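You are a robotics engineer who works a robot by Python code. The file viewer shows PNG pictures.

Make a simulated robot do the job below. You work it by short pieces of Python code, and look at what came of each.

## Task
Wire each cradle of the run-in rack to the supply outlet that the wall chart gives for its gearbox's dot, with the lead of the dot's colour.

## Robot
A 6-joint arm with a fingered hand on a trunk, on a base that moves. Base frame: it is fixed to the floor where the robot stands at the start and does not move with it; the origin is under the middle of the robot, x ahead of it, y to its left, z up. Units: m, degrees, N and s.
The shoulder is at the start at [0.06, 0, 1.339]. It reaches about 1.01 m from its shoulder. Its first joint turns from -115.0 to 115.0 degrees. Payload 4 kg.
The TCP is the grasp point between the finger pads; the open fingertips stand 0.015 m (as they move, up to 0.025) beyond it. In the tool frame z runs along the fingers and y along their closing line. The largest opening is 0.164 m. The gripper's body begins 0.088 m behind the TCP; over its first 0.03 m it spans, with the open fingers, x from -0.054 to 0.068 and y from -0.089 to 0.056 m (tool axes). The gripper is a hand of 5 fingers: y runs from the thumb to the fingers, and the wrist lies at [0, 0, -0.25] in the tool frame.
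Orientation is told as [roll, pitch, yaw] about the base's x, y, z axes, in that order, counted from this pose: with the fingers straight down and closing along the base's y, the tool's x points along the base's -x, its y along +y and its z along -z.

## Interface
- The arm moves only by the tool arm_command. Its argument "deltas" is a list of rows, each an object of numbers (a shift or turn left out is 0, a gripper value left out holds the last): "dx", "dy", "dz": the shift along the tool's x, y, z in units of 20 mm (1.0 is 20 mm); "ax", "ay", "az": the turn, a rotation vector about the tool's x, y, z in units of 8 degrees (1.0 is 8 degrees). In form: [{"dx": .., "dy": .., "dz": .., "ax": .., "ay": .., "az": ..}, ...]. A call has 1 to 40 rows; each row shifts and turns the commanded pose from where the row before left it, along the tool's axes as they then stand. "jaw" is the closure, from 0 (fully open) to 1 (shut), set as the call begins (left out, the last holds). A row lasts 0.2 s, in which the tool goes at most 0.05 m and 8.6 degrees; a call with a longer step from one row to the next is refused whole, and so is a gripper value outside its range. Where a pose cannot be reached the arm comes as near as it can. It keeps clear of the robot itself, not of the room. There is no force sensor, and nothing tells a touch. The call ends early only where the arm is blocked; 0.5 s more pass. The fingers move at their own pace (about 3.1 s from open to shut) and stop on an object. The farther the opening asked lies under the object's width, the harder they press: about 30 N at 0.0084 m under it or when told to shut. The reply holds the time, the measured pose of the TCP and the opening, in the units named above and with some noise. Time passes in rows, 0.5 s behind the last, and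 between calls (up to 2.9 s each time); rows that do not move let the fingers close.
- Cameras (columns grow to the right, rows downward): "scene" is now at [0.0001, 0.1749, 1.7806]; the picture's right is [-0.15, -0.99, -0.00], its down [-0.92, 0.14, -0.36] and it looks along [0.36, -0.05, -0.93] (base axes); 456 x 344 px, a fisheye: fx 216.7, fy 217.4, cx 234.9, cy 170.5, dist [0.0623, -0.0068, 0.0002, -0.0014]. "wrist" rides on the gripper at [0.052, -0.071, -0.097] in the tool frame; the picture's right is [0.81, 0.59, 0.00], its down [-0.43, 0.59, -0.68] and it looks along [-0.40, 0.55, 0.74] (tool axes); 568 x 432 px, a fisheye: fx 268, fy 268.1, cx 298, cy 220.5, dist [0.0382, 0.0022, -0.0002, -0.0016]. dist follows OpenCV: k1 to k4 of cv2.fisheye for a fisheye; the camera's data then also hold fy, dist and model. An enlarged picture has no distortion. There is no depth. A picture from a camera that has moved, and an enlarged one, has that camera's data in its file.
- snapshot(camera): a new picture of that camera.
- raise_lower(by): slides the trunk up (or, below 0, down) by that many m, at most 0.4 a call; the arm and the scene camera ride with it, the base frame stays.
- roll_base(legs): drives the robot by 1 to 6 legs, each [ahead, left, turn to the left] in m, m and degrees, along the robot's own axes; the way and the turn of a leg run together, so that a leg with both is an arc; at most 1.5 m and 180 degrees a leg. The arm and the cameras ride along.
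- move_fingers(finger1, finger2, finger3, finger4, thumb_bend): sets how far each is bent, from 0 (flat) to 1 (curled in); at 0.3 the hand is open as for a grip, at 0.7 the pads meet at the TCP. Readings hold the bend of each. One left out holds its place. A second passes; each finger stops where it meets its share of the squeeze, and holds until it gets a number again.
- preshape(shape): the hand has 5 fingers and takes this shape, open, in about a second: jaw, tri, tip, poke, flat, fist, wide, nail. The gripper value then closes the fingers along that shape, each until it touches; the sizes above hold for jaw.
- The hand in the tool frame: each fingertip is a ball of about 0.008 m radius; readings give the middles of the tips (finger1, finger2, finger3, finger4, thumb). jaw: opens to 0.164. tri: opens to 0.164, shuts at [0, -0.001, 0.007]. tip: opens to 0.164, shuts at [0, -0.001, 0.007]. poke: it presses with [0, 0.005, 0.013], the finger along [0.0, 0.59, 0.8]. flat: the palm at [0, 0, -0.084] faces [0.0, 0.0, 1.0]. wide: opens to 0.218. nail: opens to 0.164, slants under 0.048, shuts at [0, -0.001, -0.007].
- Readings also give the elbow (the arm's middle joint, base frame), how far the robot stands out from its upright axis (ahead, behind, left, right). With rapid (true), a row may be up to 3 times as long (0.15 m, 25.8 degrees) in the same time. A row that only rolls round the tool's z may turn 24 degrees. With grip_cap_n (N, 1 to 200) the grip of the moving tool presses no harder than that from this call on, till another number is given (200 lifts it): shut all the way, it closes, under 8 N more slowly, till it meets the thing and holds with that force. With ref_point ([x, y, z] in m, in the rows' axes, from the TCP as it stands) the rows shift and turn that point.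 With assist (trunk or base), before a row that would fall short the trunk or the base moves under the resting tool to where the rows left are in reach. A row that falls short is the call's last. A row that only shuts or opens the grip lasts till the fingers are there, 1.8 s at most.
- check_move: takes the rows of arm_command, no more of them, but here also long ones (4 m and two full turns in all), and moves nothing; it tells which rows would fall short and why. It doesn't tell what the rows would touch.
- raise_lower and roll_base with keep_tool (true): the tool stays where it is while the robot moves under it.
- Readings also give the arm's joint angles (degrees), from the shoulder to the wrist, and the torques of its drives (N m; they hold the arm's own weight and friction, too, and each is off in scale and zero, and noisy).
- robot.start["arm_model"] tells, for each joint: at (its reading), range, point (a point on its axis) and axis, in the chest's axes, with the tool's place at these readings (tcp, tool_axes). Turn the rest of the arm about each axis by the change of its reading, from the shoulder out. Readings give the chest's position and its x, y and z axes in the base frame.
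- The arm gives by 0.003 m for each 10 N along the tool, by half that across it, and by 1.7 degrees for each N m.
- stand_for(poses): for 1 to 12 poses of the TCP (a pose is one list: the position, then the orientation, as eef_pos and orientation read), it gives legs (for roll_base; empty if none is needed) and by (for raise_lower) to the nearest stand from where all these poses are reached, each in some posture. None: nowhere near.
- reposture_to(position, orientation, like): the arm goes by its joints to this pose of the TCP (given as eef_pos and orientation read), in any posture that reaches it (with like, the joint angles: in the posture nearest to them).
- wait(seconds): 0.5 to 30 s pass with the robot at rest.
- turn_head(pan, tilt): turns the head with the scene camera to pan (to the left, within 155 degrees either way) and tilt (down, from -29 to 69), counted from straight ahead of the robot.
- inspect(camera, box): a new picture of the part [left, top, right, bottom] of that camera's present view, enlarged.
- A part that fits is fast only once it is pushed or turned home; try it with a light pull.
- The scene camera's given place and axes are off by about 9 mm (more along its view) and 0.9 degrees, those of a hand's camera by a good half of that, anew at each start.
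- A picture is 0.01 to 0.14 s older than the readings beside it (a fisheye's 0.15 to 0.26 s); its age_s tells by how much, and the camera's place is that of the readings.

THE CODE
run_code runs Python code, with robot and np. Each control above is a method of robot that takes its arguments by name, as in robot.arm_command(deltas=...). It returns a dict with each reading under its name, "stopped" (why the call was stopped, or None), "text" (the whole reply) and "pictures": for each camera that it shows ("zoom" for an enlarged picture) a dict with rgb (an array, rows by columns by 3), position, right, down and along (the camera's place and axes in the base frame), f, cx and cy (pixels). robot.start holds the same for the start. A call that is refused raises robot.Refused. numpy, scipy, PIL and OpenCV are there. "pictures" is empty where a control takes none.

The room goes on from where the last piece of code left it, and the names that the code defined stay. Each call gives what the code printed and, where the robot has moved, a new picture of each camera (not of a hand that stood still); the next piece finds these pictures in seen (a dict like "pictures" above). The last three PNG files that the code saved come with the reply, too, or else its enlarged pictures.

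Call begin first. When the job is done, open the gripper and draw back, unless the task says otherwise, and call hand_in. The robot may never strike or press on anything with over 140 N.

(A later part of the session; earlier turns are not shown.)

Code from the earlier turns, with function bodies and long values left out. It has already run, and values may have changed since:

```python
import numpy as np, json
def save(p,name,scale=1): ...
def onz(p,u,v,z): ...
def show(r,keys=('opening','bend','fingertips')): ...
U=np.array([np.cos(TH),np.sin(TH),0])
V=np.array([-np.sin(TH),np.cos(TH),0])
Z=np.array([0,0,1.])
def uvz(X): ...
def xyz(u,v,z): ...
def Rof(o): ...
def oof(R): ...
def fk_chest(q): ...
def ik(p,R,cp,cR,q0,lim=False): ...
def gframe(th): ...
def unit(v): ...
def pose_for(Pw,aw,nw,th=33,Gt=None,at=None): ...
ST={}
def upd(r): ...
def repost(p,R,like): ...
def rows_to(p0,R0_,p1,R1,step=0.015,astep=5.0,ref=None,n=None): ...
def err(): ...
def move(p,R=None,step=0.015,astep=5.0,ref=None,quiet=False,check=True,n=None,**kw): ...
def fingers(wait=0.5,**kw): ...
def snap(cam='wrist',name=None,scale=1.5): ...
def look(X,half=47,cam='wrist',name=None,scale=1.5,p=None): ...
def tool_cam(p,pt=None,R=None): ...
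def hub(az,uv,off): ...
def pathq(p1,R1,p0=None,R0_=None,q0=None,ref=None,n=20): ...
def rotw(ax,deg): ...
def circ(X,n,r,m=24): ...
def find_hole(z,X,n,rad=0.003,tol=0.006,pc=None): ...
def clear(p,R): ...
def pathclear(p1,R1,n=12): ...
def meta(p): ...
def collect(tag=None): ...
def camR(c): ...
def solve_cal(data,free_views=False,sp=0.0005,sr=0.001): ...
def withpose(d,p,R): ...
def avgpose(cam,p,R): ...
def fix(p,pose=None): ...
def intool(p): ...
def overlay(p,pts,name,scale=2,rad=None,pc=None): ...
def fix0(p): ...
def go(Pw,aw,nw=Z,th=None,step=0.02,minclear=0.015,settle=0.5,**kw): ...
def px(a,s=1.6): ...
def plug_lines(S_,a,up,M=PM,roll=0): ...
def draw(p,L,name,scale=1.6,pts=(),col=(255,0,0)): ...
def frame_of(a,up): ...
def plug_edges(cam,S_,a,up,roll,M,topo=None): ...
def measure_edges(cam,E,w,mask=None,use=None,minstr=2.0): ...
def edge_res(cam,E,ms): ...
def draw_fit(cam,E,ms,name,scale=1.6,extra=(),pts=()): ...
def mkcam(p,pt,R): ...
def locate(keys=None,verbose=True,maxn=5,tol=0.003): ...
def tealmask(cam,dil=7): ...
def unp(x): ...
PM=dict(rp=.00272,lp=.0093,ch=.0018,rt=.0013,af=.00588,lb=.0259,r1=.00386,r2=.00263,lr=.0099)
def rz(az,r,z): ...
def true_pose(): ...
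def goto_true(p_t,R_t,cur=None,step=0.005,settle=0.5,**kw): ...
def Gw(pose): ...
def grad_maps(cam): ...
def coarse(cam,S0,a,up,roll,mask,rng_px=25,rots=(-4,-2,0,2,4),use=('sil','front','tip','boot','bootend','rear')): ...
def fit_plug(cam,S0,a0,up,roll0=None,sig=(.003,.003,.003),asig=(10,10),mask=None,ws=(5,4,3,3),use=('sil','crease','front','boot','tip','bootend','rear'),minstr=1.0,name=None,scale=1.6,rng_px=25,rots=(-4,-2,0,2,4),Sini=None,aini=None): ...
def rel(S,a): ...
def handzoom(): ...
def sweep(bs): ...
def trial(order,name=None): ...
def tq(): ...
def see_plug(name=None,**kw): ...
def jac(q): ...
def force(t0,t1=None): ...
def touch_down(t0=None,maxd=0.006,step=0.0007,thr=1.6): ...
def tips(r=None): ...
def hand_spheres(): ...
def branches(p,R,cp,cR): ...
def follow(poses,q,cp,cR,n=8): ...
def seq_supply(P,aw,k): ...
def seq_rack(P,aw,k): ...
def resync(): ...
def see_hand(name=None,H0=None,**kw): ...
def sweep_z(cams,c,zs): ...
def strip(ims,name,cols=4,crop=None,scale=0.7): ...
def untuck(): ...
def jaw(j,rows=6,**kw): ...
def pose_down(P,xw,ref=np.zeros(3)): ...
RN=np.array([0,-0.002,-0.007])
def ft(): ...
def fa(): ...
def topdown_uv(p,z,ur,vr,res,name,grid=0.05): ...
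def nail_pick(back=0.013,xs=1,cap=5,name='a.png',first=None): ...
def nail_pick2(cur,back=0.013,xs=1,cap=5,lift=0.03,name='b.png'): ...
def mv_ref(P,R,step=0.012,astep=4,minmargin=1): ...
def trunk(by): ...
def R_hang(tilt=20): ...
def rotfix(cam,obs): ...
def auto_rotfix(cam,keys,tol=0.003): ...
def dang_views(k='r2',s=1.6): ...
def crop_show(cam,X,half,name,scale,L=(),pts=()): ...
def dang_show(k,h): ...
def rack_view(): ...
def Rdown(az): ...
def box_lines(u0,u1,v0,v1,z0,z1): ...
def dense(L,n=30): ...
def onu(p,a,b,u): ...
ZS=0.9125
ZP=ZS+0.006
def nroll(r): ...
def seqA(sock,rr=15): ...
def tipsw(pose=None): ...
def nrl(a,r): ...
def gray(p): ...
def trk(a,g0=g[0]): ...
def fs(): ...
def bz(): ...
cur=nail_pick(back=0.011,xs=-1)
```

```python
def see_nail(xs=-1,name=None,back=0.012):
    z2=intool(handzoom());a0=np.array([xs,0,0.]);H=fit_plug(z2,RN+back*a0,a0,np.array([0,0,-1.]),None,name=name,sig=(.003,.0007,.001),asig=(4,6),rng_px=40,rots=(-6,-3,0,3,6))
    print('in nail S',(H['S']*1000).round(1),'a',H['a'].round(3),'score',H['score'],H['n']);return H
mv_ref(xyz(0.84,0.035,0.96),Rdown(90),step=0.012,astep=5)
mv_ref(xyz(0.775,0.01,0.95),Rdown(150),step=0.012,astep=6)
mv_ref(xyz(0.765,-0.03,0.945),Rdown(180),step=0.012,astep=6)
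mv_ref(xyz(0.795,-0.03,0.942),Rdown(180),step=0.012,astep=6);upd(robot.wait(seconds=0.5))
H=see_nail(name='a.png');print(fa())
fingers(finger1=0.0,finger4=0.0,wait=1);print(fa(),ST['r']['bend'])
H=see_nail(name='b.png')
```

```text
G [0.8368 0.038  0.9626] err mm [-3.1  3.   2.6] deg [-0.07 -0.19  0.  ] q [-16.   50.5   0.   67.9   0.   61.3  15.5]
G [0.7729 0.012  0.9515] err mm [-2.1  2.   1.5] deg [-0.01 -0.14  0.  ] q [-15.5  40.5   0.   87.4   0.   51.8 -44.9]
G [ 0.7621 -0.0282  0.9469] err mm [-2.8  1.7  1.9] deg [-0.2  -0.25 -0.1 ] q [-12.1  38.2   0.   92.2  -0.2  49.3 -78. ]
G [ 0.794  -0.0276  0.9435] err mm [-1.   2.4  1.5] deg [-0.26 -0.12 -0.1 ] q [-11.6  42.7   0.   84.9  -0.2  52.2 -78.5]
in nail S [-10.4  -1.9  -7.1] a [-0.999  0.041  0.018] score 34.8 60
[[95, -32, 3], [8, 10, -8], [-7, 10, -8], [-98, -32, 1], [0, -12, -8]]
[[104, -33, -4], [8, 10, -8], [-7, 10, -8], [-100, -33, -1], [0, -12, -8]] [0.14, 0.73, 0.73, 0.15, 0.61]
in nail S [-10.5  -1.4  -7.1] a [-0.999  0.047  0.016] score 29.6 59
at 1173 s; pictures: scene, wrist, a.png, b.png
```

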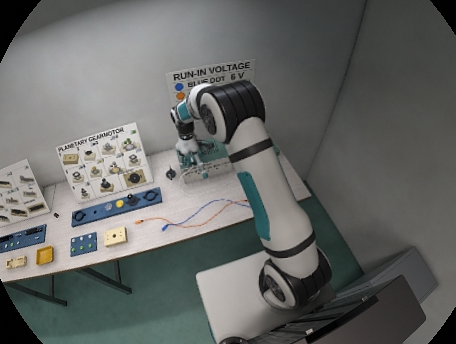

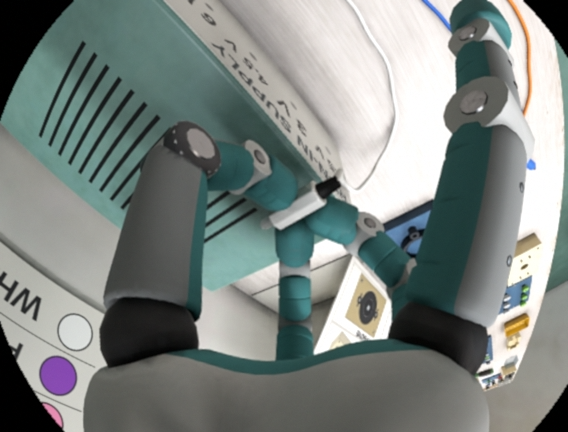

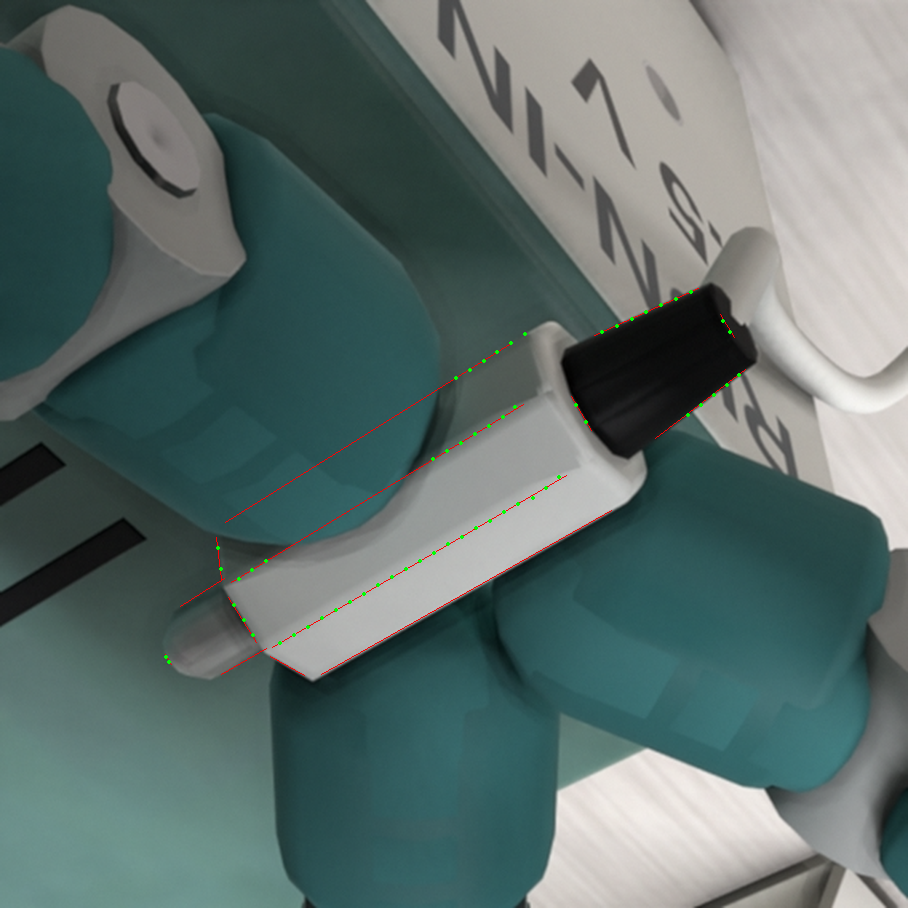

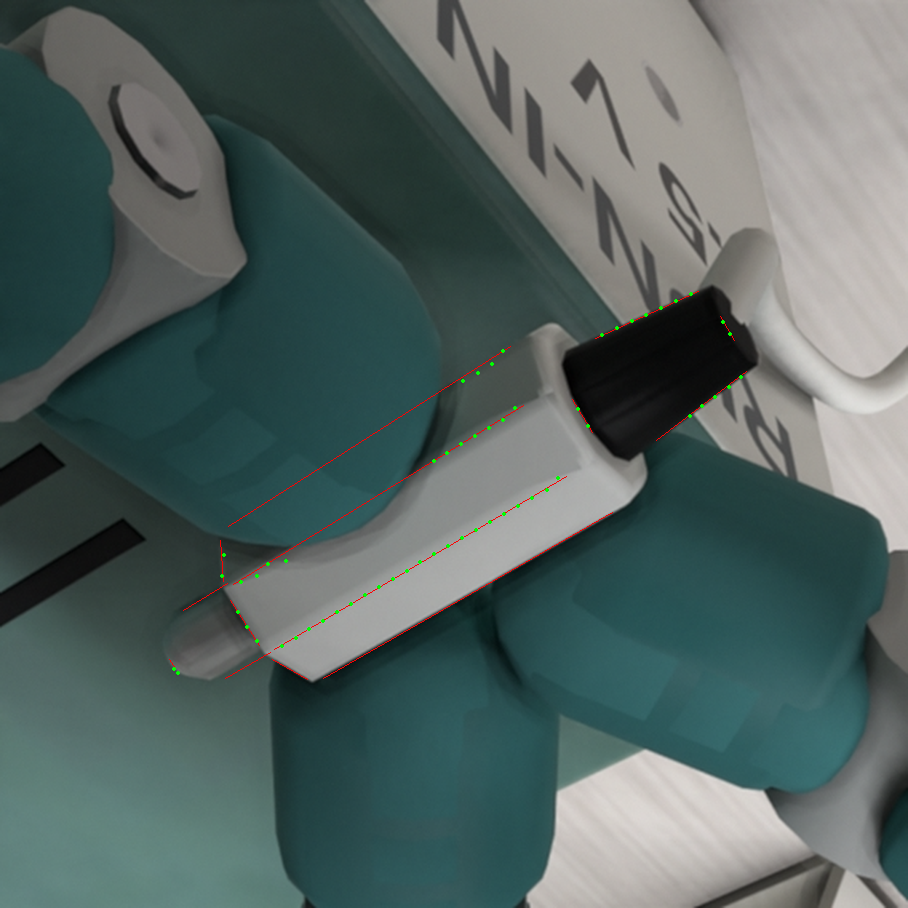

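```python
print(fa());upd(robot.wait(seconds=1));print(fa())
Rp=rotw(V,-3)@Rdown(180);print(uvz(Rp@np.array([-1,0,0])))
Pg=xyz(0.7915,-0.03,0.926)
goto_true(Pg-Rp@RN,Rp,step=0.005)
goto_true(Pg-0.002*Z-Rp@RN,Rp,step=0.005)
t0=tq();ok=touch_down(t0,maxd=0.006,step=0.0008,thr=1.6);print(fa())
z=mkcam(handzoom(),*true_pose())
draw(z,[[xyz(u,v,ZS) for v in np.linspace(-0.06,0.0,5)] for u in (0.782,0.785)],'a.png',1.5)
```

```text
[[104, -33, -4], [8, 10, -8], [-7, 10, -8], [-100, -33, -1], [0, -12, -8]]
[[104, -33, -4], [8, 10, -8], [-7, 10, -8], [-100, -33, -1], [0, -12, -8]]
[ 0.9986 -0.      0.0523]
G [ 0.7911 -0.0296  0.9251] err mm [-1.5  2.6  1.4] deg [ 0.01 -0.11  0.16] q [-11.4  42.5   0.   88.4  -0.2  46.2 -79.2]
G [ 0.791  -0.0284  0.9241] err mm [-1.8  3.7  2.2] deg [ 0.07 -0.26 -0.  ] q [-11.5  42.6   0.   88.6  -0.6  45.6 -78.2]
0.8 cmd z 0.9211 [ 0.7918 -0.0292  0.9231] [-0.4 -0.   0.8] [ 0.14 -0.02 -0.09]
1.6 cmd z 0.9203 [ 0.7903 -0.03    0.9226] [-0.2 -0.3  0.4] [-0.4   0.06 -0.09]
2.4 cmd z 0.9195 [ 0.791  -0.0296  0.9205] [-0.5  0.3  0.6] [-0.04 -0.09 -0.11]
3.2 cmd z 0.9187 [ 0.791  -0.0296  0.9207] [ 0.1 -0.2  0.5] [-0.08  0.03  0.  ]
4.0 cmd z 0.9179 [ 0.7905 -0.0303  0.9203] [0.3 0.7 1.8] [ 0.75 -0.09  0.11]
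[[104, -33, -4], [8, 10, -8], [-7, 10, -8], [-103, -33, -1], [0, -12, -8]]
at 1179 s; pictures: scene, wrist, a.png
```

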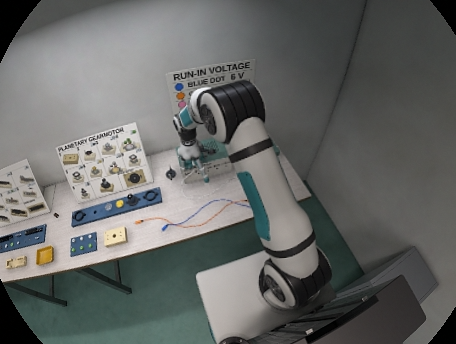

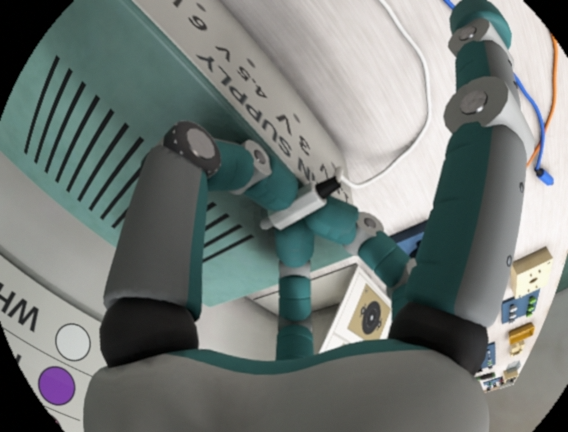

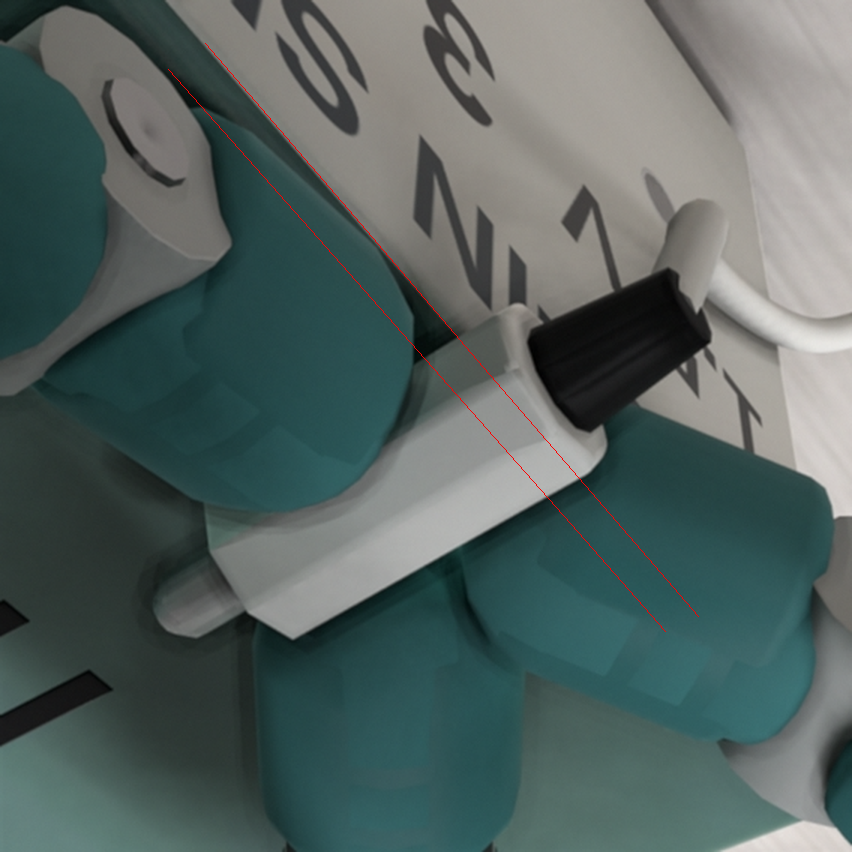

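```python
print(ST['r']['shape'],ST['r']['opening'])
rows=[{'dx':0},{'dz':-0.15},{'dz':-0.3},{'dz':-0.4}]
r=upd(robot.arm_command(deltas=rows,jaw=0.85,grip_cap_n=200));ST['cp_']=ST['cp_']-0.017*ST['cR_'][:,2]
print(r['shape'],r['opening'],fa());ims=[handzoom()]
upd(robot.wait(seconds=2));ims.append(handzoom());print(ST['r']['shape'],ST['r']['opening'],fa())
strip(ims,'a.png',cols=2,scale=1)
```

```text
fingers 0.0912
nail 0.024 [[112, -36, -10], [12, 16, -7], [-12, 16, -7], [-113, -36, -11], [0, -20, -7]]
nail 0.0239 [[113, -37, -11], [12, 16, -7], [-12, 16, -7], [-113, -36, -11], [0, -20, -7]]
at 1183 s; pictures: scene, wrist, a.png
```

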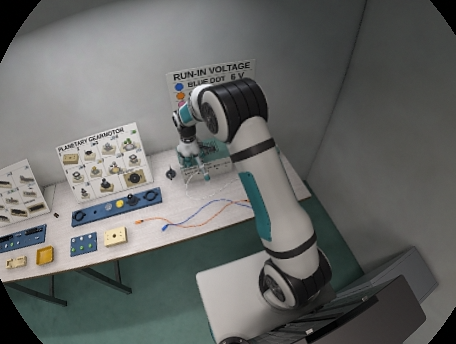

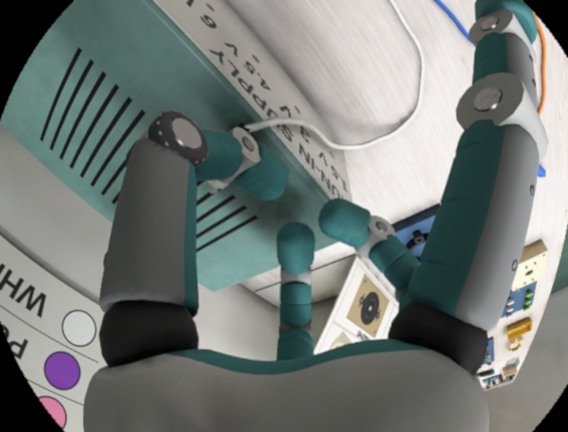

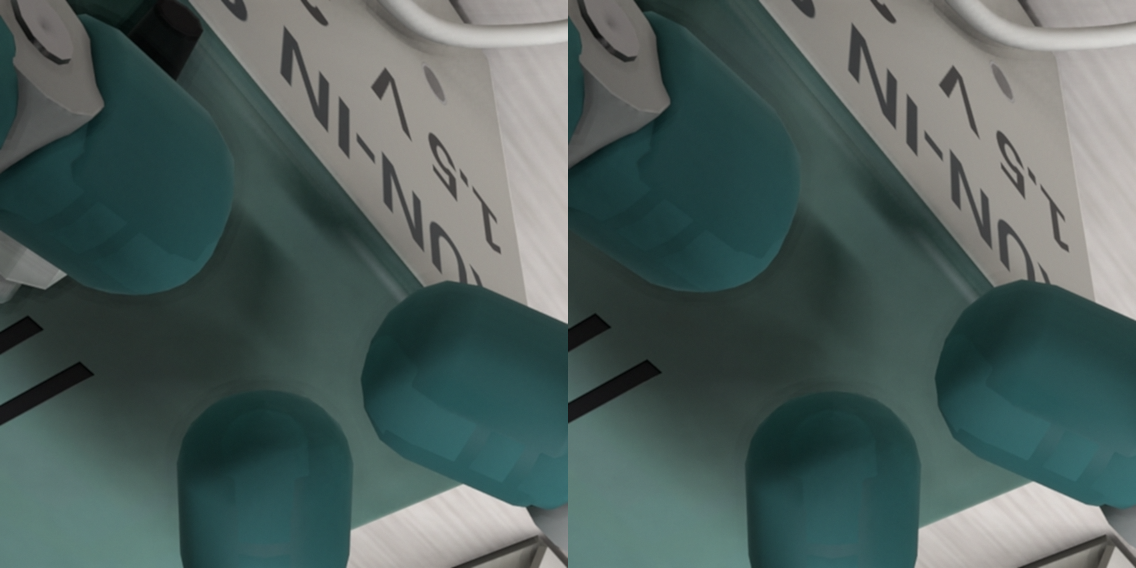

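```python
move(ST['cp_']+0.05*Z,step=0.01,quiet=True);upd(robot.wait(seconds=0.5));save(snap(),'a.png',1.6)
mv_ref(xyz(0.76,-0.04,0.99),Rdown(180),step=0.015)
upd(robot.preshape(shape='tri'));jaw(0.75,12,grip_cap_n=200)
GC=np.array([0,0,0.007]);G=GC.copy()
def Rch(a,tilt,roll=0):
    """tool z along a tilted down by tilt; thumb (-y) on top, then rolled about z"""
    a=unit([a[0],a[1],0]);zt=np.cos(np.radians(tilt))*a-np.sin(np.radians(tilt))*Z
    up=unit(Z-(Z@zt)*zt);y=-up;x=np.cross(y,zt);R=np.stack([x,y,zt],1);return rotw(zt,roll)@R
for dz in (0,-0.1,-0.2):
  for P,t in ((xyz(0.76,-0.06,0.95),45),(xyz(0.777,-0.06,0.92),35),(xyz(0.777,-0.06,0.92),20),(xyz(0.74,0,0.853),20),(xyz(0.76,0,0.853),10),(xyz(0.76,-0.135,0.853),10),(xyz(0.76,-0.135,0.853),0)):
    R=Rch(U,t);print(dz,uvz(P),t,[q.round(0) for q in branches(P-R@G,R,ST['cp']+dz*Z,ST['cR'])])
```

```text
G [ 0.7585 -0.039   0.9917] err mm [-1.4  1.   1.7] deg [-0.3  -0.53 -0.2 ] q [-11.   33.2   0.   93.3  -0.1  52.9 -79. ]
0 [ 0.76 -0.06  0.95] 45 [array([ -12.,   24.,    0.,  130., -155.,   20.,  -16.]), array([-12.,  24.,   0., 130.,  25., -20., 164.])]
0 [ 0.777 -0.06   0.92 ] 35 [array([ -13.,   33.,    0.,  130., -164.,   38.,   -6.])]
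0 [ 0.777 -0.06   0.92 ] 20 []
0 [0.74  0.    0.853] 20 [array([ -25.,   54.,    0.,  128., -155.,   71.,    1.])]
0 [ 0.76  -0.     0.853] 10 []
0 [ 0.76  -0.135  0.853] 10 []
0 [ 0.76  -0.135  0.853] 0 []
-0.1 [ 0.76 -0.06  0.95] 45 [array([ -12.,   10.,    0.,  129., -111.,    9.,  -60.]), array([-12.,  10.,   0., 129.,  69.,  -9., 120.])]
-0.1 [ 0.777 -0.06   0.92 ] 35 [array([ -13.,   17.,    0.,  132., -156.,   26.,  -14.]), array([-13.,  17.,   0., 132.,  24., -26., 166.])]
-0.1 [ 0.777 -0.06   0.92 ] 20 [array([ -14.,   24.,    0.,  136., -164.,   51.,   -6.])]
-0.1 [0.74  0.    0.853] 20 [array([ -25.,   35.,    0.,  136., -154.,   62.,   -4.])]
-0.1 [ 0.76  -0.     0.853] 10 [array([ -25.,   44.,    0.,  131., -155.,   76.,   -2.])]
-0.1 [ 0.76  -0.135  0.853] 10 []
-0.1 [ 0.76  -0.135  0.853] 0 []
-0.2 [ 0.76 -0.06  0.95] 45 [array([ -12.,   -1.,    0.,  124.,  -35.,   15., -138.]), array([-12.,  -1.,   0., 124., 145., -15.,  42.])]
-0.2 [ 0.777 -0.06   0.92 ] 35 [array([ -13.,    4.,    0.,  130., -129.,   13.,  -43.]), array([-13.,   4.,   0., 130.,  51., -13., 137.])]
-0.2 [ 0.777 -0.06   0.92 ] 20 [array([ -14.,    8.,    0.,  137., -158.,   36.,  -13.]), array([-14.,   8.,   0., 137.,  22., -36., 167.])]
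-0.2 [0.74  0.    0.853] 20 [array([ -25.,   17.,    0.,  140., -149.,   49.,  -13.]), array([-25.,  17.,   0., 140.,  31., -49., 167.])]
-0.2 [ 0.76  -0.     0.853] 10 [array([ -25.,   25.,    0.,  137., -153.,   64.,   -8.])]
-0.2 [ 0.76  -0.135  0.853] 10 []
-0.2 [ 0.76  -0.135  0.853] 0 []
at 1192 s; pictures: scene, wrist, a.png
```

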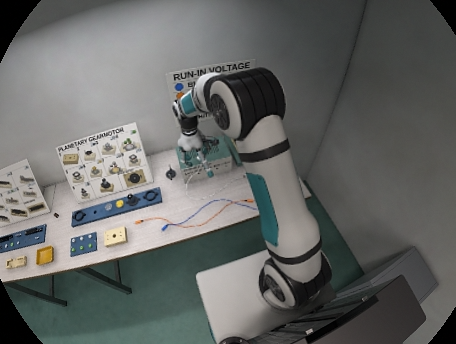

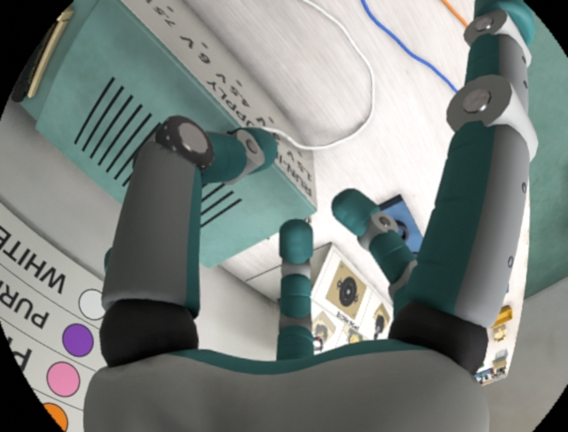

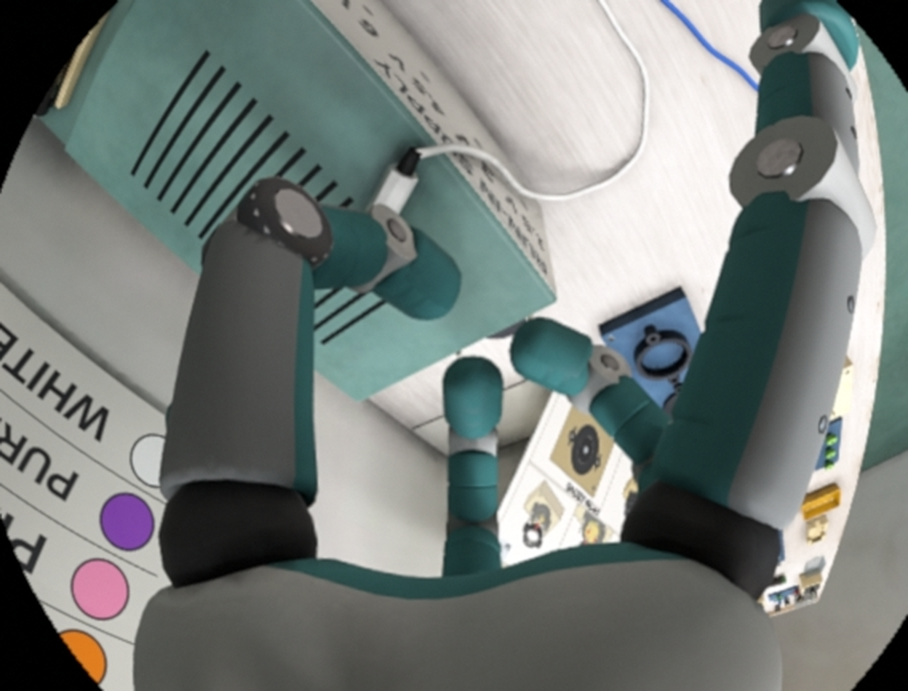

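```python
def seqC(sock,vp=-0.06,roll=0):
    S=[(xyz(0.74,vp,0.95),35),(xyz(0.777,vp,0.92),35),(xyz(0.777,vp,0.92),20),(xyz(0.73,vp,0.93),20),(xyz(0.73,sock,0.853),5),(xyz(0.765,sock,0.853),5)]
    return [(P-Rch(U,t,roll)@GC,Rch(U,t,roll)) for P,t in S]
cp0=ST['cp'].copy();u0=uvz(cp0)
for bu in (0.13,0.05):
 for bv in (0.25,0.15,-0.25,-0.35):
  for bz in (0.95,1.05,1.15):
    cp=xyz(bu,bv,bz);out=[]
    for sock in (0,-0.135):
        ps=seqC(sock);best=None
        for q in branches(*ps[0],cp,ST['cR']):
            f=follow(ps,q,cp,ST['cR'],n=3)
            if f is not None and (best is None or f[0]>best[0]): best=f
        out.append(None if best is None else (round(best[0]),round(best[1]),best[3].round(0).astype(int).tolist()))
    R=Rdown(180);print(bu,bv,bz,out,'nail',[q.round(0).astype(int).tolist() for q in branches(xyz(0.79,-0.06,0.95),R,cp,ST['cR'])])
```

```text
0.13 0.25 0.95 [(11, 32, [38, 31, 0, 127, 138, 68, 15]), (13, 32, [50, 39, 0, 109, -57, -66, -153])] nail []
0.13 0.25 1.05 [(2, 32, [38, 47, 0, 121, 141, 76, 8]), (8, 32, [50, 53, 0, 104, -54, -71, -161])] nail [[27, 45, 0, 61, 0, 74, -117]]
0.13 0.25 1.15 [(-3, 36, [38, 63, 0, 112, 142, 81, 3]), (4, 36, [50, 68, 0, 95, 127, 74, 14])] nail [[27, 50, 0, 66, 0, 64, -117]]
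0.13 0.15 0.95 [(6, 24, [25, 26, 0, 136, 153, 69, 8]), (11, 24, [41, 33, 0, 123, 134, 67, 18])] nail []
0.13 0.15 1.05 [(-3, 28, [25, 45, 0, 130, 154, 80, 2]), (4, 28, [41, 48, 0, 117, 136, 74, 10])] nail [[19, 37, 0, 74, 0, 69, -109]]
0.13 0.15 1.15 [(-10, 35, [25, 62, 0, 120, 155, 87, -1]), (-1, 35, [41, 64, 0, 108, 138, 79, 5])] nail [[19, 44, 0, 78, 0, 58, -109]]
0.13 -0.25 0.95 [(11, 22, [-38, 31, 0, 127, -138, 68, -15]), (4, 22, [-20, 25, 0, 138, -159, 70, -6])] nail [[-18, 33, 0, 66, 0, 81, -73]]
0.13 -0.25 1.05 [(2, 26, [-38, 47, 0, 121, -141, 76, -7]), (-4, 26, [-20, 44, 0, 132, -160, 81, -1])] nail [[-18, 36, 0, 76, 0, 68, -73]]
0.13 -0.25 1.15 [(-3, 35, [-38, 63, 0, 112, -142, 81, -3]), (-12, 35, [-20, 62, 0, 122, 20, -89, 181])] nail [[-18, 42, 0, 80, 0, 58, -73]]
0.13 -0.35 0.95 [(12, 30, [-48, 37, 0, 114, 54, -66, 157]), (10, 30, [-34, 29, 0, 130, -143, 68, -12])] nail []
0.13 -0.35 1.05 [(7, 31, [-48, 51, 0, 109, -129, 72, -15]), (1, 31, [-34, 46, 0, 125, -145, 77, -5])] nail [[-26, 43, 0, 64, 0, 73, -64]]
0.13 -0.35 1.15 [(3, 36, [-48, 66, 0, 100, -131, 76, -11]), (-5, 36, [-34, 62, 0, 115, -146, 83, -1])] nail [[-26, 48, 0, 69, 0, 62, -64]]
0.05 0.25 0.95 [(17, 29, [32, 37, 0, 114, 143, 61, 17]), (19, 29, [44, 45, 0, 97, -53, -60, -150])] nail []
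0.05 0.25 1.05 [(9, 28, [32, 51, 0, 109, 145, 69, 11]), (14, 28, [44, 58, 0, 92, 130, 64, 23])] nail []
0.05 0.25 1.15 [(4, 30, [32, 66, 0, 100, 147, 74, 8]), (10, 30, [44, 72, 0, 83, 132, 67, 19])] nail [[24, 69, 0, 32, 0, 79, -115]]
0.05 0.15 0.95 [(7, 20, [20, 32, 0, 123, 157, 62, 10]), (17, 20, [35, 38, 0, 111, 138, 61, 20])] nail []
0.05 0.15 1.05 [(6, 23, [20, 48, 0, 118, 158, 72, 5]), (10, 23, [35, 52, 0, 106, 141, 67, 14])] nail [[17, 53, 0, 46, 0, 80, -107]]
0.05 0.15 1.15 [(-1, 29, [20, 64, 0, 108, 159, 78, 3]), (6, 29, [35, 67, 0, 97, 142, 72, 10])] nail [[17, 58, 0, 53, 0, 70, -107]]
0.05 -0.25 0.95 [(17, 18, [-32, 36, 0, 115, -143, 61, -17]), (2, 18, [-16, 31, 0, 125, -162, 62, -7])] nail []
0.05 -0.25 1.05 [(9, 21, [-32, 51, 0, 110, -145, 69, -11]), (1, 21, [-16, 47, 0, 120, -163, 72, -4])] nail [[-16, 52, 0, 49, 0, 79, -74]]
0.05 -0.25 1.15 [(4, 29, [-32, 66, 0, 101, -147, 74, -7]), (-2, 29, [-16, 63, 0, 110, -164, 79, -2])] nail [[-16, 56, 0, 55, 0, 68, -74]]
0.05 -0.35 0.95 [(18, 27, [-42, 42, 0, 103, -131, 60, -26]), (16, 27, [-29, 35, 0, 118, -148, 61, -14])] nail []
0.05 -0.35 1.05 [(13, 26, [-42, 55, 0, 98, -134, 65, -19]), (8, 26, [-29, 49, 0, 113, -150, 70, -9])] nail []
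0.05 -0.35 1.15 [(9, 30, [-42, 69, 0, 89, -135, 69, -15]), (2, 30, [-29, 65, 0, 104, -151, 75, -5])] nail [[-23, 66, 0, 38, 0, 76, -67]]
at 1192 s; pictures: none, as the robot has not moved
```

```python
upd(robot.roll_base(legs=[[-0.015,-0.13,0]]));resync();print(uvz(ST['cp']))
upd(robot.preshape(shape='nail'));jaw(0.85,14,grip_cap_n=200);G=RN.copy()
mv_ref(xyz(0.79,-0.04,0.98),Rdown(200),step=0.015);upd(robot.wait(seconds=0.5))
pc=fix(snap());z1=mkcam(look(xyz(0.805,-0.06,0.918),60,p=pc),*pc['tool']);save(z1,'a.png',1.5)
```

```text
[ 0.1161 -0.2718  1.1718]
G [ 0.791  -0.0388  0.9789] err mm [ 1.   1.2 -1.1] deg [-0.   0.1  0. ] q [-21.2  46.7   0.   72.1   0.1  61.1 -89.2]
at 1203 s; pictures: scene, wrist, a.png
```

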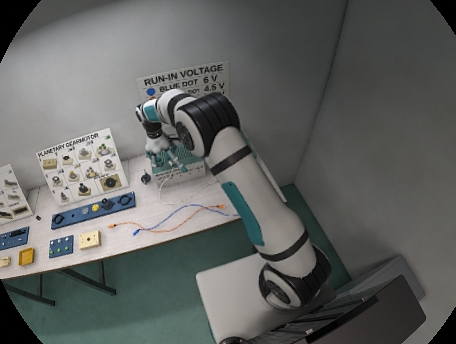

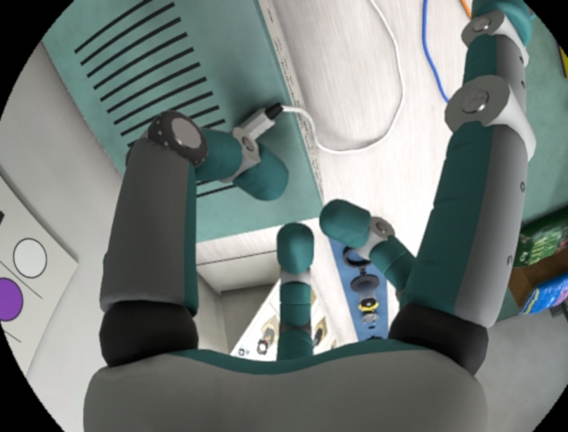

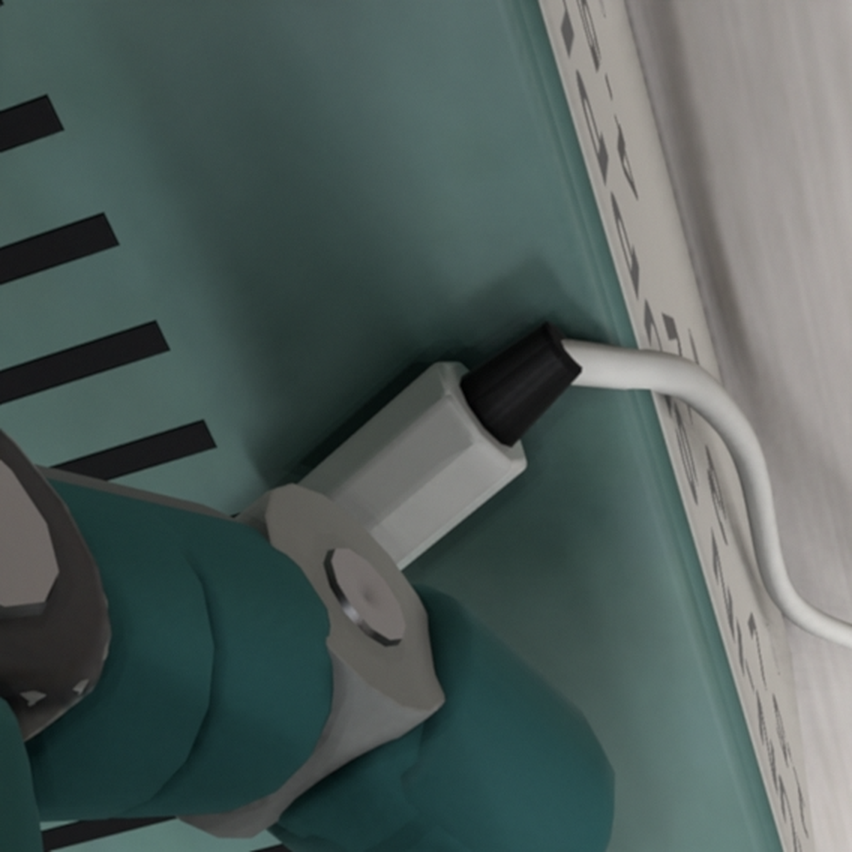

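```python
Re=onz(z1,*px((488,412),1.5),ZP);Be=onz(z1,*px((565,348),1.5),ZP);a=unit(Re-Be);print(uvz(Re),uvz(a))
PL=dict(S=Re+0.026*a,a=a,roll=None)
cur=see_plug('c.png',asig=(1,12),rots=(-9,-6,-3,0,3,6,9))
cur=nail_pick(back=0.011,xs=-1)
nail_pick2(cur,back=0.011,xs=-1,lift=0.02);print(fa(),ST['r']['bend'])
```

```text
[ 0.7992 -0.0651  0.9185] [0.9289 0.3704 0.    ]
plug [ 0.8228 -0.0558  0.9185] [ 0.9281  0.3724 -0.0051] score 35.8 45 [-0.66  0.12  0.1 ] [-0.3 -0.1]
G [ 0.8124 -0.0589  0.953 ] err mm [-0.2  0.9 -0.5] deg [-0.41  0.18 -0.26] q [-19.1  51.    0.   68.2  -0.2  60.6 -92.8]
plug [ 0.823  -0.0561  0.9185] [0.9275 0.3738 0.0027] score 40.0 57 [ 0.09 -0.01  0.32] [ 0.2 -0.1]
plug [ 0.8236 -0.0563  0.9185] [0.9248 0.3803 0.0019] score 44.0 63 [0.23 0.36 0.57] [ 0.1 -0.4]
G [ 0.8138 -0.0611  0.9251] err mm [0.9 1.1 1.7] deg [ 0.25  0.15 -0.1 ] q [-18.8  53.7   0.   68.    0.5  58.4 -94. ]
1.0 cmd z 0.9223 [ 0.813  -0.06    0.9221] [-0.3 -0.1  0.4] [ 0.33  0.01 -0.08]
2.0 cmd z 0.9213 [ 0.8138 -0.0607  0.9221] [ 0.3 -0.1 -0.1] [0.55 0.05 0.08]
3.0 cmd z 0.9203 [ 0.8134 -0.0602  0.9203] [ 0.1 -0.4  0.3] [ 0.15  0.08 -0.01]
4.0 cmd z 0.9193 [ 0.8133 -0.0601  0.9211] [0.  0.4 1.9] [ 1.96 -0.04  0.06]
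0.0136 [[8.1, 11.0, -8.0], [-8.3, 10.8, -7.6], [-0.4, -13.7, -8.9]] [2.2 0.3 3. ]
G [ 0.8132 -0.0609  0.9399] err mm [0.3 1.3 0.5] deg [ 0.25  0.15 -0.1 ] q [-18.8  52.4   0.   68.    0.5  59.7 -94. ]
0.0121 [[8.2, 9.6, -8.7], [-8.1, 10.2, -8.2], [-0.1, -14.5, -7.6]]
[[90, -29, 5], [8, 10, -9], [-8, 10, -8], [-92, -29, 4], [0, -14, -8]] [0.27, 0.73, 0.73, 0.25, 0.61]
at 1215 s; pictures: scene, wrist, c.png, a.png, b.png
```

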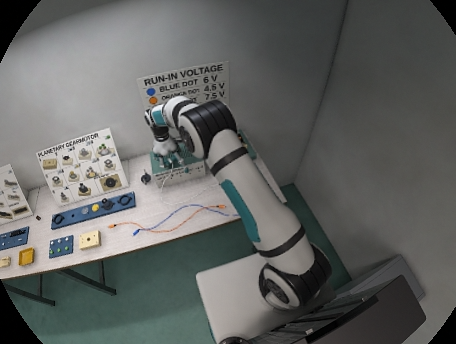

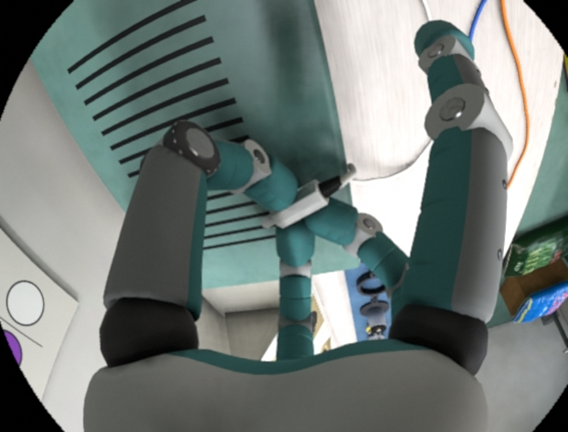

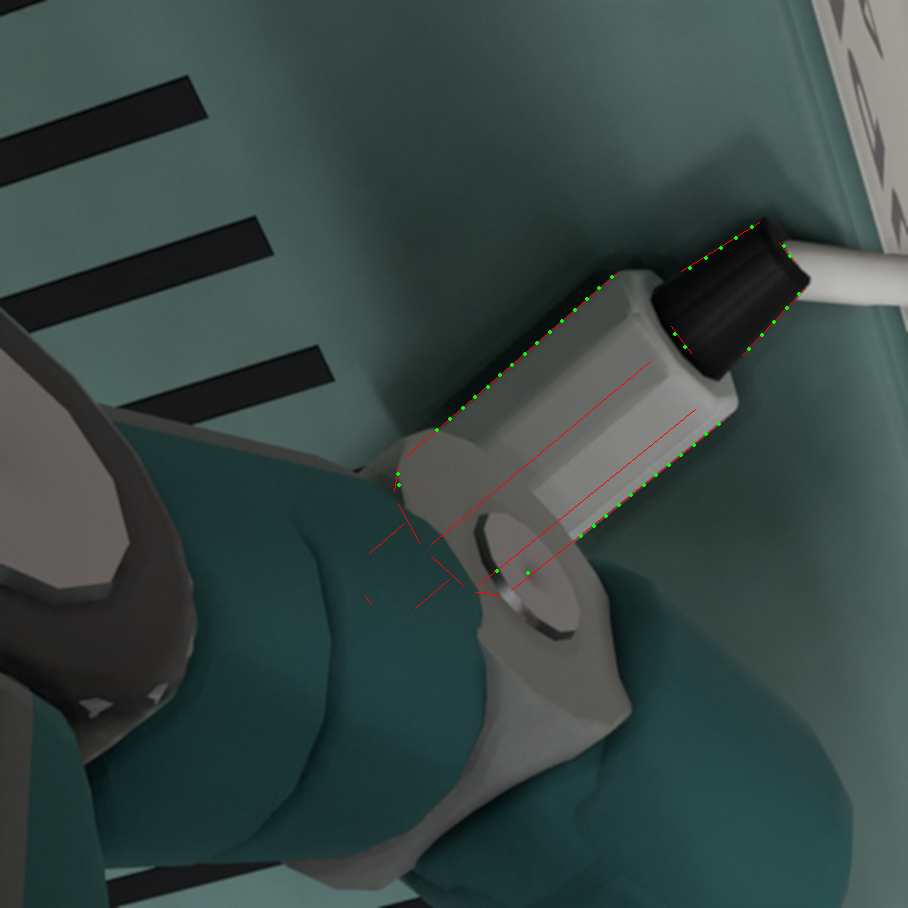

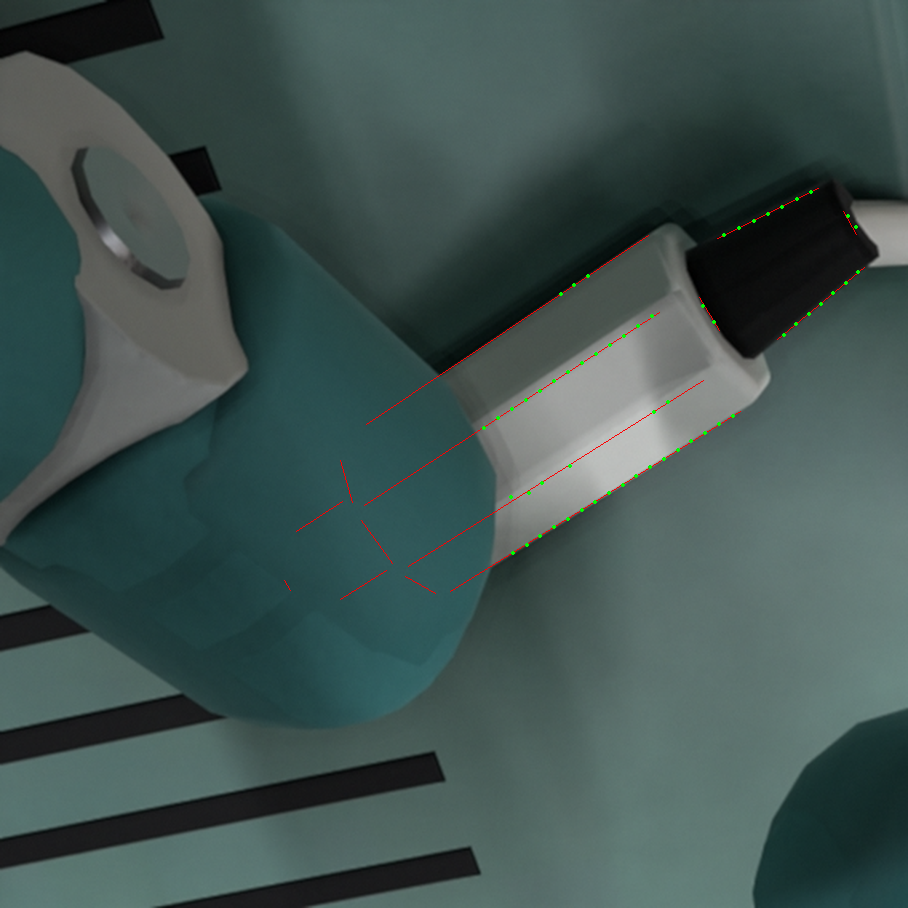

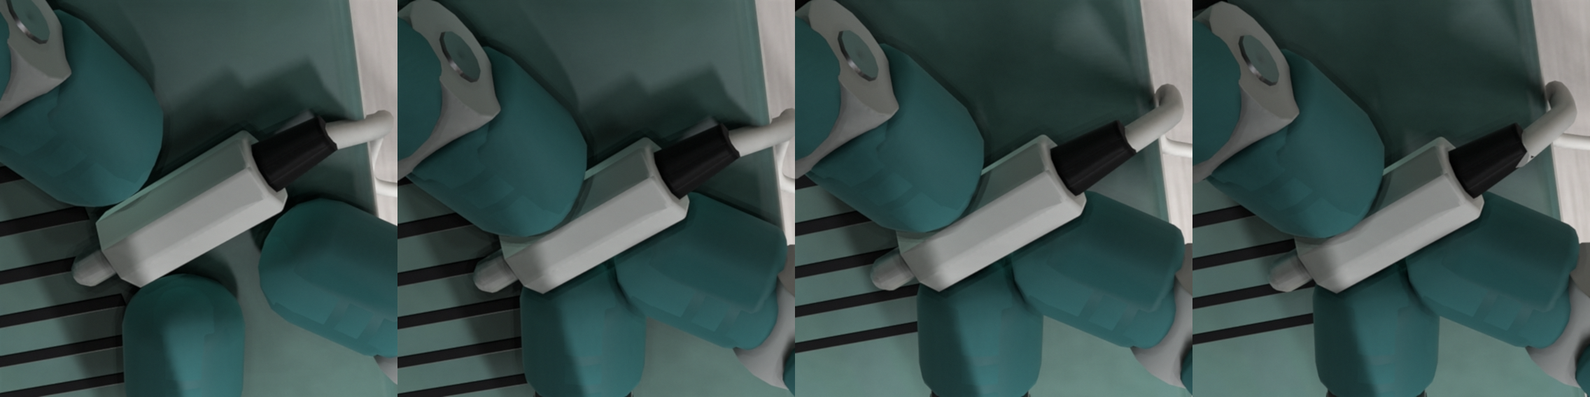

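```python
UF=0.782
def place_edge(v,h=0.008,pitch=5,az=180):
    Rp=rotw(V,-pitch)@Rdown(az)
    mv_ref(xyz(0.788,v,0.936),Rp,step=0.008);upd(robot.wait(seconds=0.5))
    H=see_nail();rear=H['S'][0]+PM['lb'];t0=tq()
    Pg=xyz(UF-h+rear,v,0.926)
    goto_true(Pg-Rp@RN,Rp,step=0.004);print(uvz(Gw(true_pose())),force(t0).round(1),fa())
    Pg=xyz(UF-h+rear,v,0.9212)
    goto_true(Pg-Rp@RN,Rp,step=0.002);print(uvz(Gw(true_pose())),force(t0).round(1),fa())
    return t0
t0=place_edge(-0.05)
ims=[handzoom()]
jaw(1.0,3,grip_cap_n=4);ims.append(handzoom())
jaw(0.905,4);ims.append(handzoom());print(ST['r']['opening'],fa(),force(t0).round(1))
upd(robot.wait(seconds=1.5));ims.append(handzoom());print(ST['r']['opening'],fa(),force(t0).round(1))
strip(ims,'a.png')
```

```text
G [ 0.7879 -0.0485  0.9359] err mm [-0.1  1.5 -0.1] deg [-0.09  0.03 -0.11] q [-21.3  46.3   0.   79.8  -2.3  49.2 -67.6]
in nail S [-9.6 -1.8 -6.7] a [-1.    -0.001 -0.007] score 34.9 51
G [ 0.7907 -0.0495  0.9274] err mm [0.6 1.6 1.3] deg [-0.13  0.2  -0.02] q [-21.1  47.5   0.   79.2  -2.3  48.6 -67.9]
[ 0.7908 -0.0504  0.9277] [-0.1  0.  -0.3] [[90, -29, 5], [8, 11, -8], [-8, 10, -8], [-89, -29, 6], [0, -14, -10]]
G [ 0.7897 -0.0492  0.9211] err mm [0.3 1.5 1.5] deg [-0.57 -0.44 -0.04] q [-21.3  47.7   0.   79.7  -3.   47.2 -67.1]
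[ 0.7897 -0.0492  0.9218] [0.3 0.  4.1] [[90, -29, 5], [8, 11, -8], [-8, 11, -8], [-91, -29, 5], [0, -14, -10]]
0.0161 [[91, -30, 4], [10, 12, -8], [-9, 12, -9], [-94, -30, 2], [0, -16, -7]] [ 1.  -0.3  2.6]
0.0159 [[91, -30, 4], [10, 12, -8], [-9, 12, -9], [-93, -31, 3], [0, -16, -7]] [ 1.6 -0.5  3. ]
at 1224 s; pictures: scene, wrist, a.png
```

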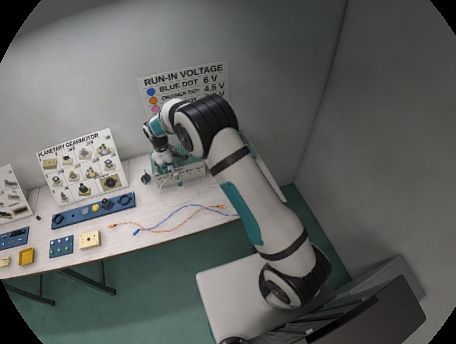

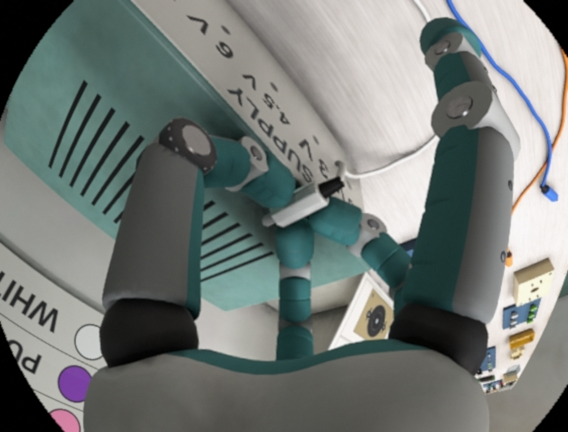

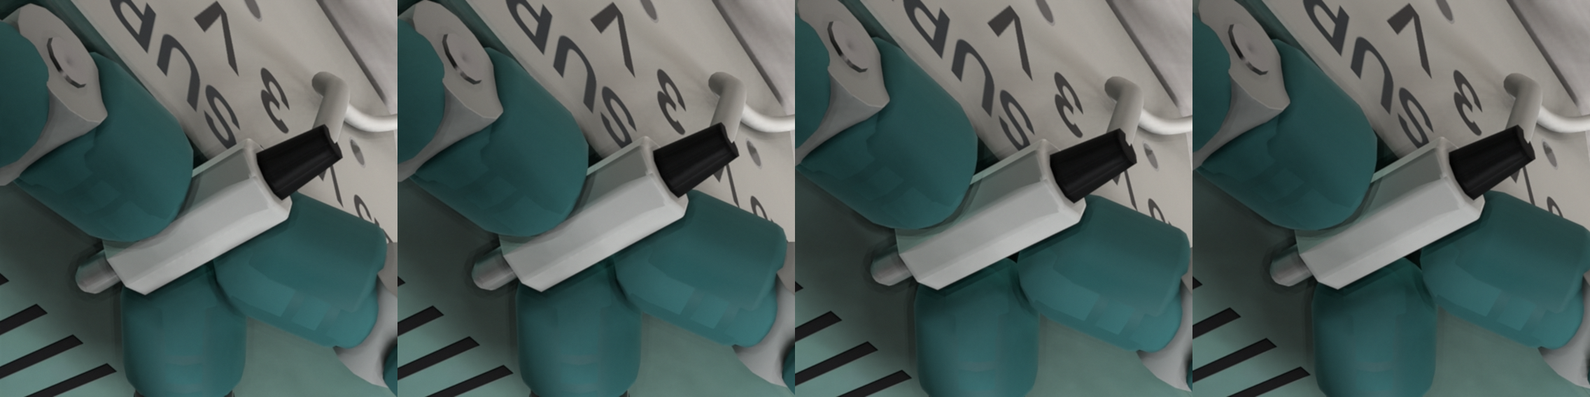

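```python
ims=[]
jaw(0.88,4);upd(robot.wait(seconds=1));ims.append(handzoom());print(ST['r']['opening'],fa(),force(t0).round(1))
jaw(0.85,4);upd(robot.wait(seconds=1));ims.append(handzoom());print(ST['r']['opening'],fa(),force(t0).round(1))
strip(ims,'a.png',cols=2,scale=1)
```

```text
0.0196 [[91, -30, 4], [10, 14, -8], [-10, 14, -8], [-92, -29, 3], [0, -17, -8]] [ 0.7 -0.2  3.2]
0.0244 [[113, -36, -11], [12, 16, -7], [-12, 16, -9], [-112, -36, -10], [0, -20, -7]] [-0.7  0.4  3.8]
at 1229 s; pictures: scene, wrist, a.png
```

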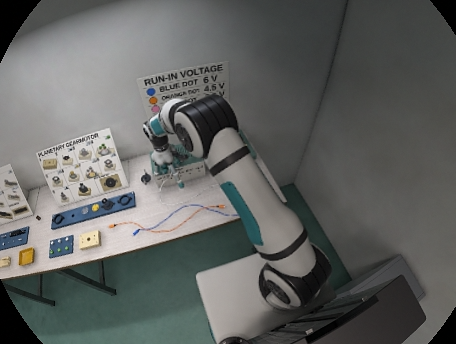

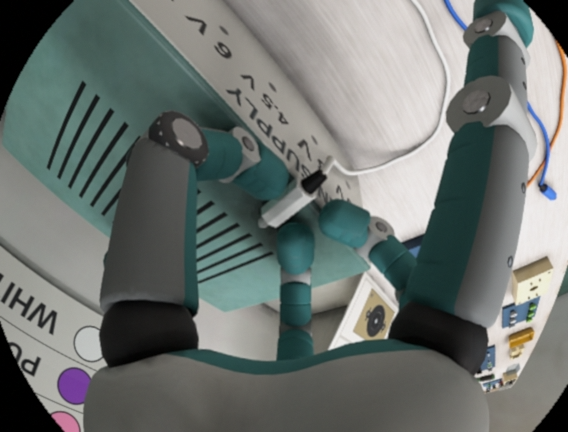

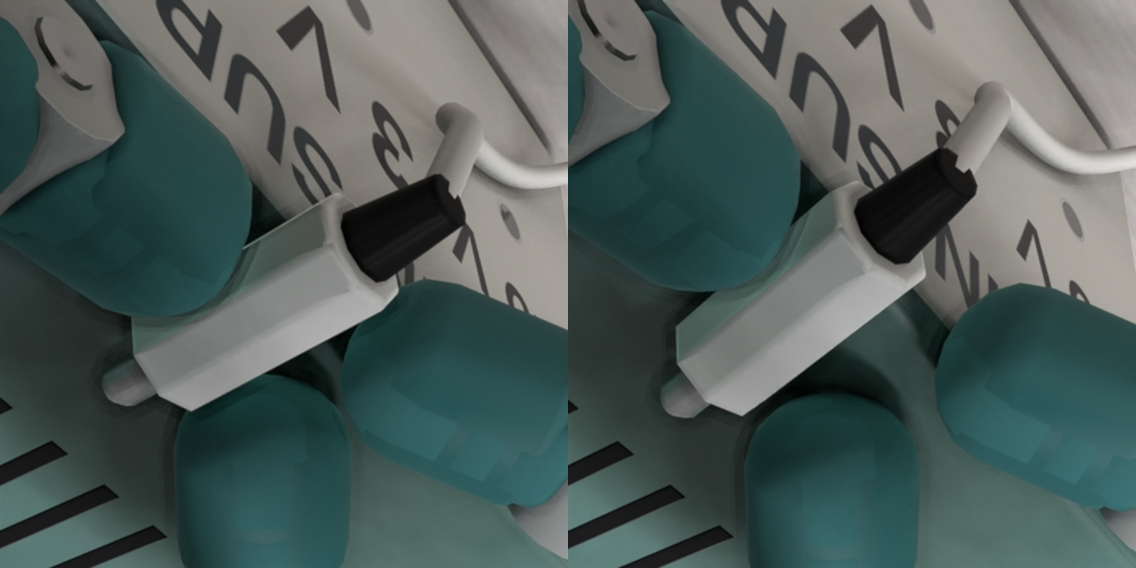

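```python
def loosen(js=(0.905,0.88,0.85),name='a.png'):
    ims=[handzoom()];jaw(1.0,2,grip_cap_n=4)
    for j in js: jaw(j,4);upd(robot.wait(seconds=1));ims.append(handzoom())
    print(ST['r']['opening']);strip(ims,name)
jaw(1.0,6,grip_cap_n=5);upd(robot.wait(seconds=0.5));print(ST['r']['opening'],fa())
move(ST['cp_']+0.008*Z,step=0.004,quiet=True);jaw(1.0,2,grip_cap_n=8)
t0=place_edge(-0.075)
loosen()
```

```text
0.0125 [[94, -32, 3], [8, 12, -8], [-8, 12, -8], [-97, -32, 1], [0, -14, -8]]
G [ 0.7887 -0.0742  0.9354] err mm [ 0.7  0.8 -0.6] deg [0.03 0.09 0.1 ] q [-19.   45.1   0.   82.   -2.1  48.1 -70. ]
in nail S [-13.5  -2.5  -6.5] a [-0.997 -0.027  0.077] score 29.0 49
G [ 0.7859 -0.0736  0.9259] err mm [ 0.   1.9 -0.4] deg [0.01 0.21 0.12] q [-19.1  45.6   0.   82.6  -2.1  46.9 -69.9]
[ 0.7858 -0.0746  0.9264] [ 0.1 -0.   0.3] [[91, -30, 4], [9, 13, -7], [-8, 11, -8], [-95, -31, 3], [0, -14, -8]]
G [ 0.7851 -0.0732  0.9218] err mm [-1.3  2.6  0.7] deg [-0.12  0.23  0.18] q [-19.1  46.2   0.   82.5  -2.2  46.5 -69.8]
[ 0.7857 -0.0742  0.9222] [ 0.2 -0.   0.6] [[91, -30, 4], [8, 12, -8], [-9, 10, -9], [-95, -31, 3], [0, -14, -8]]
0.0235
at 1245 s; pictures: scene, wrist, a.png
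```

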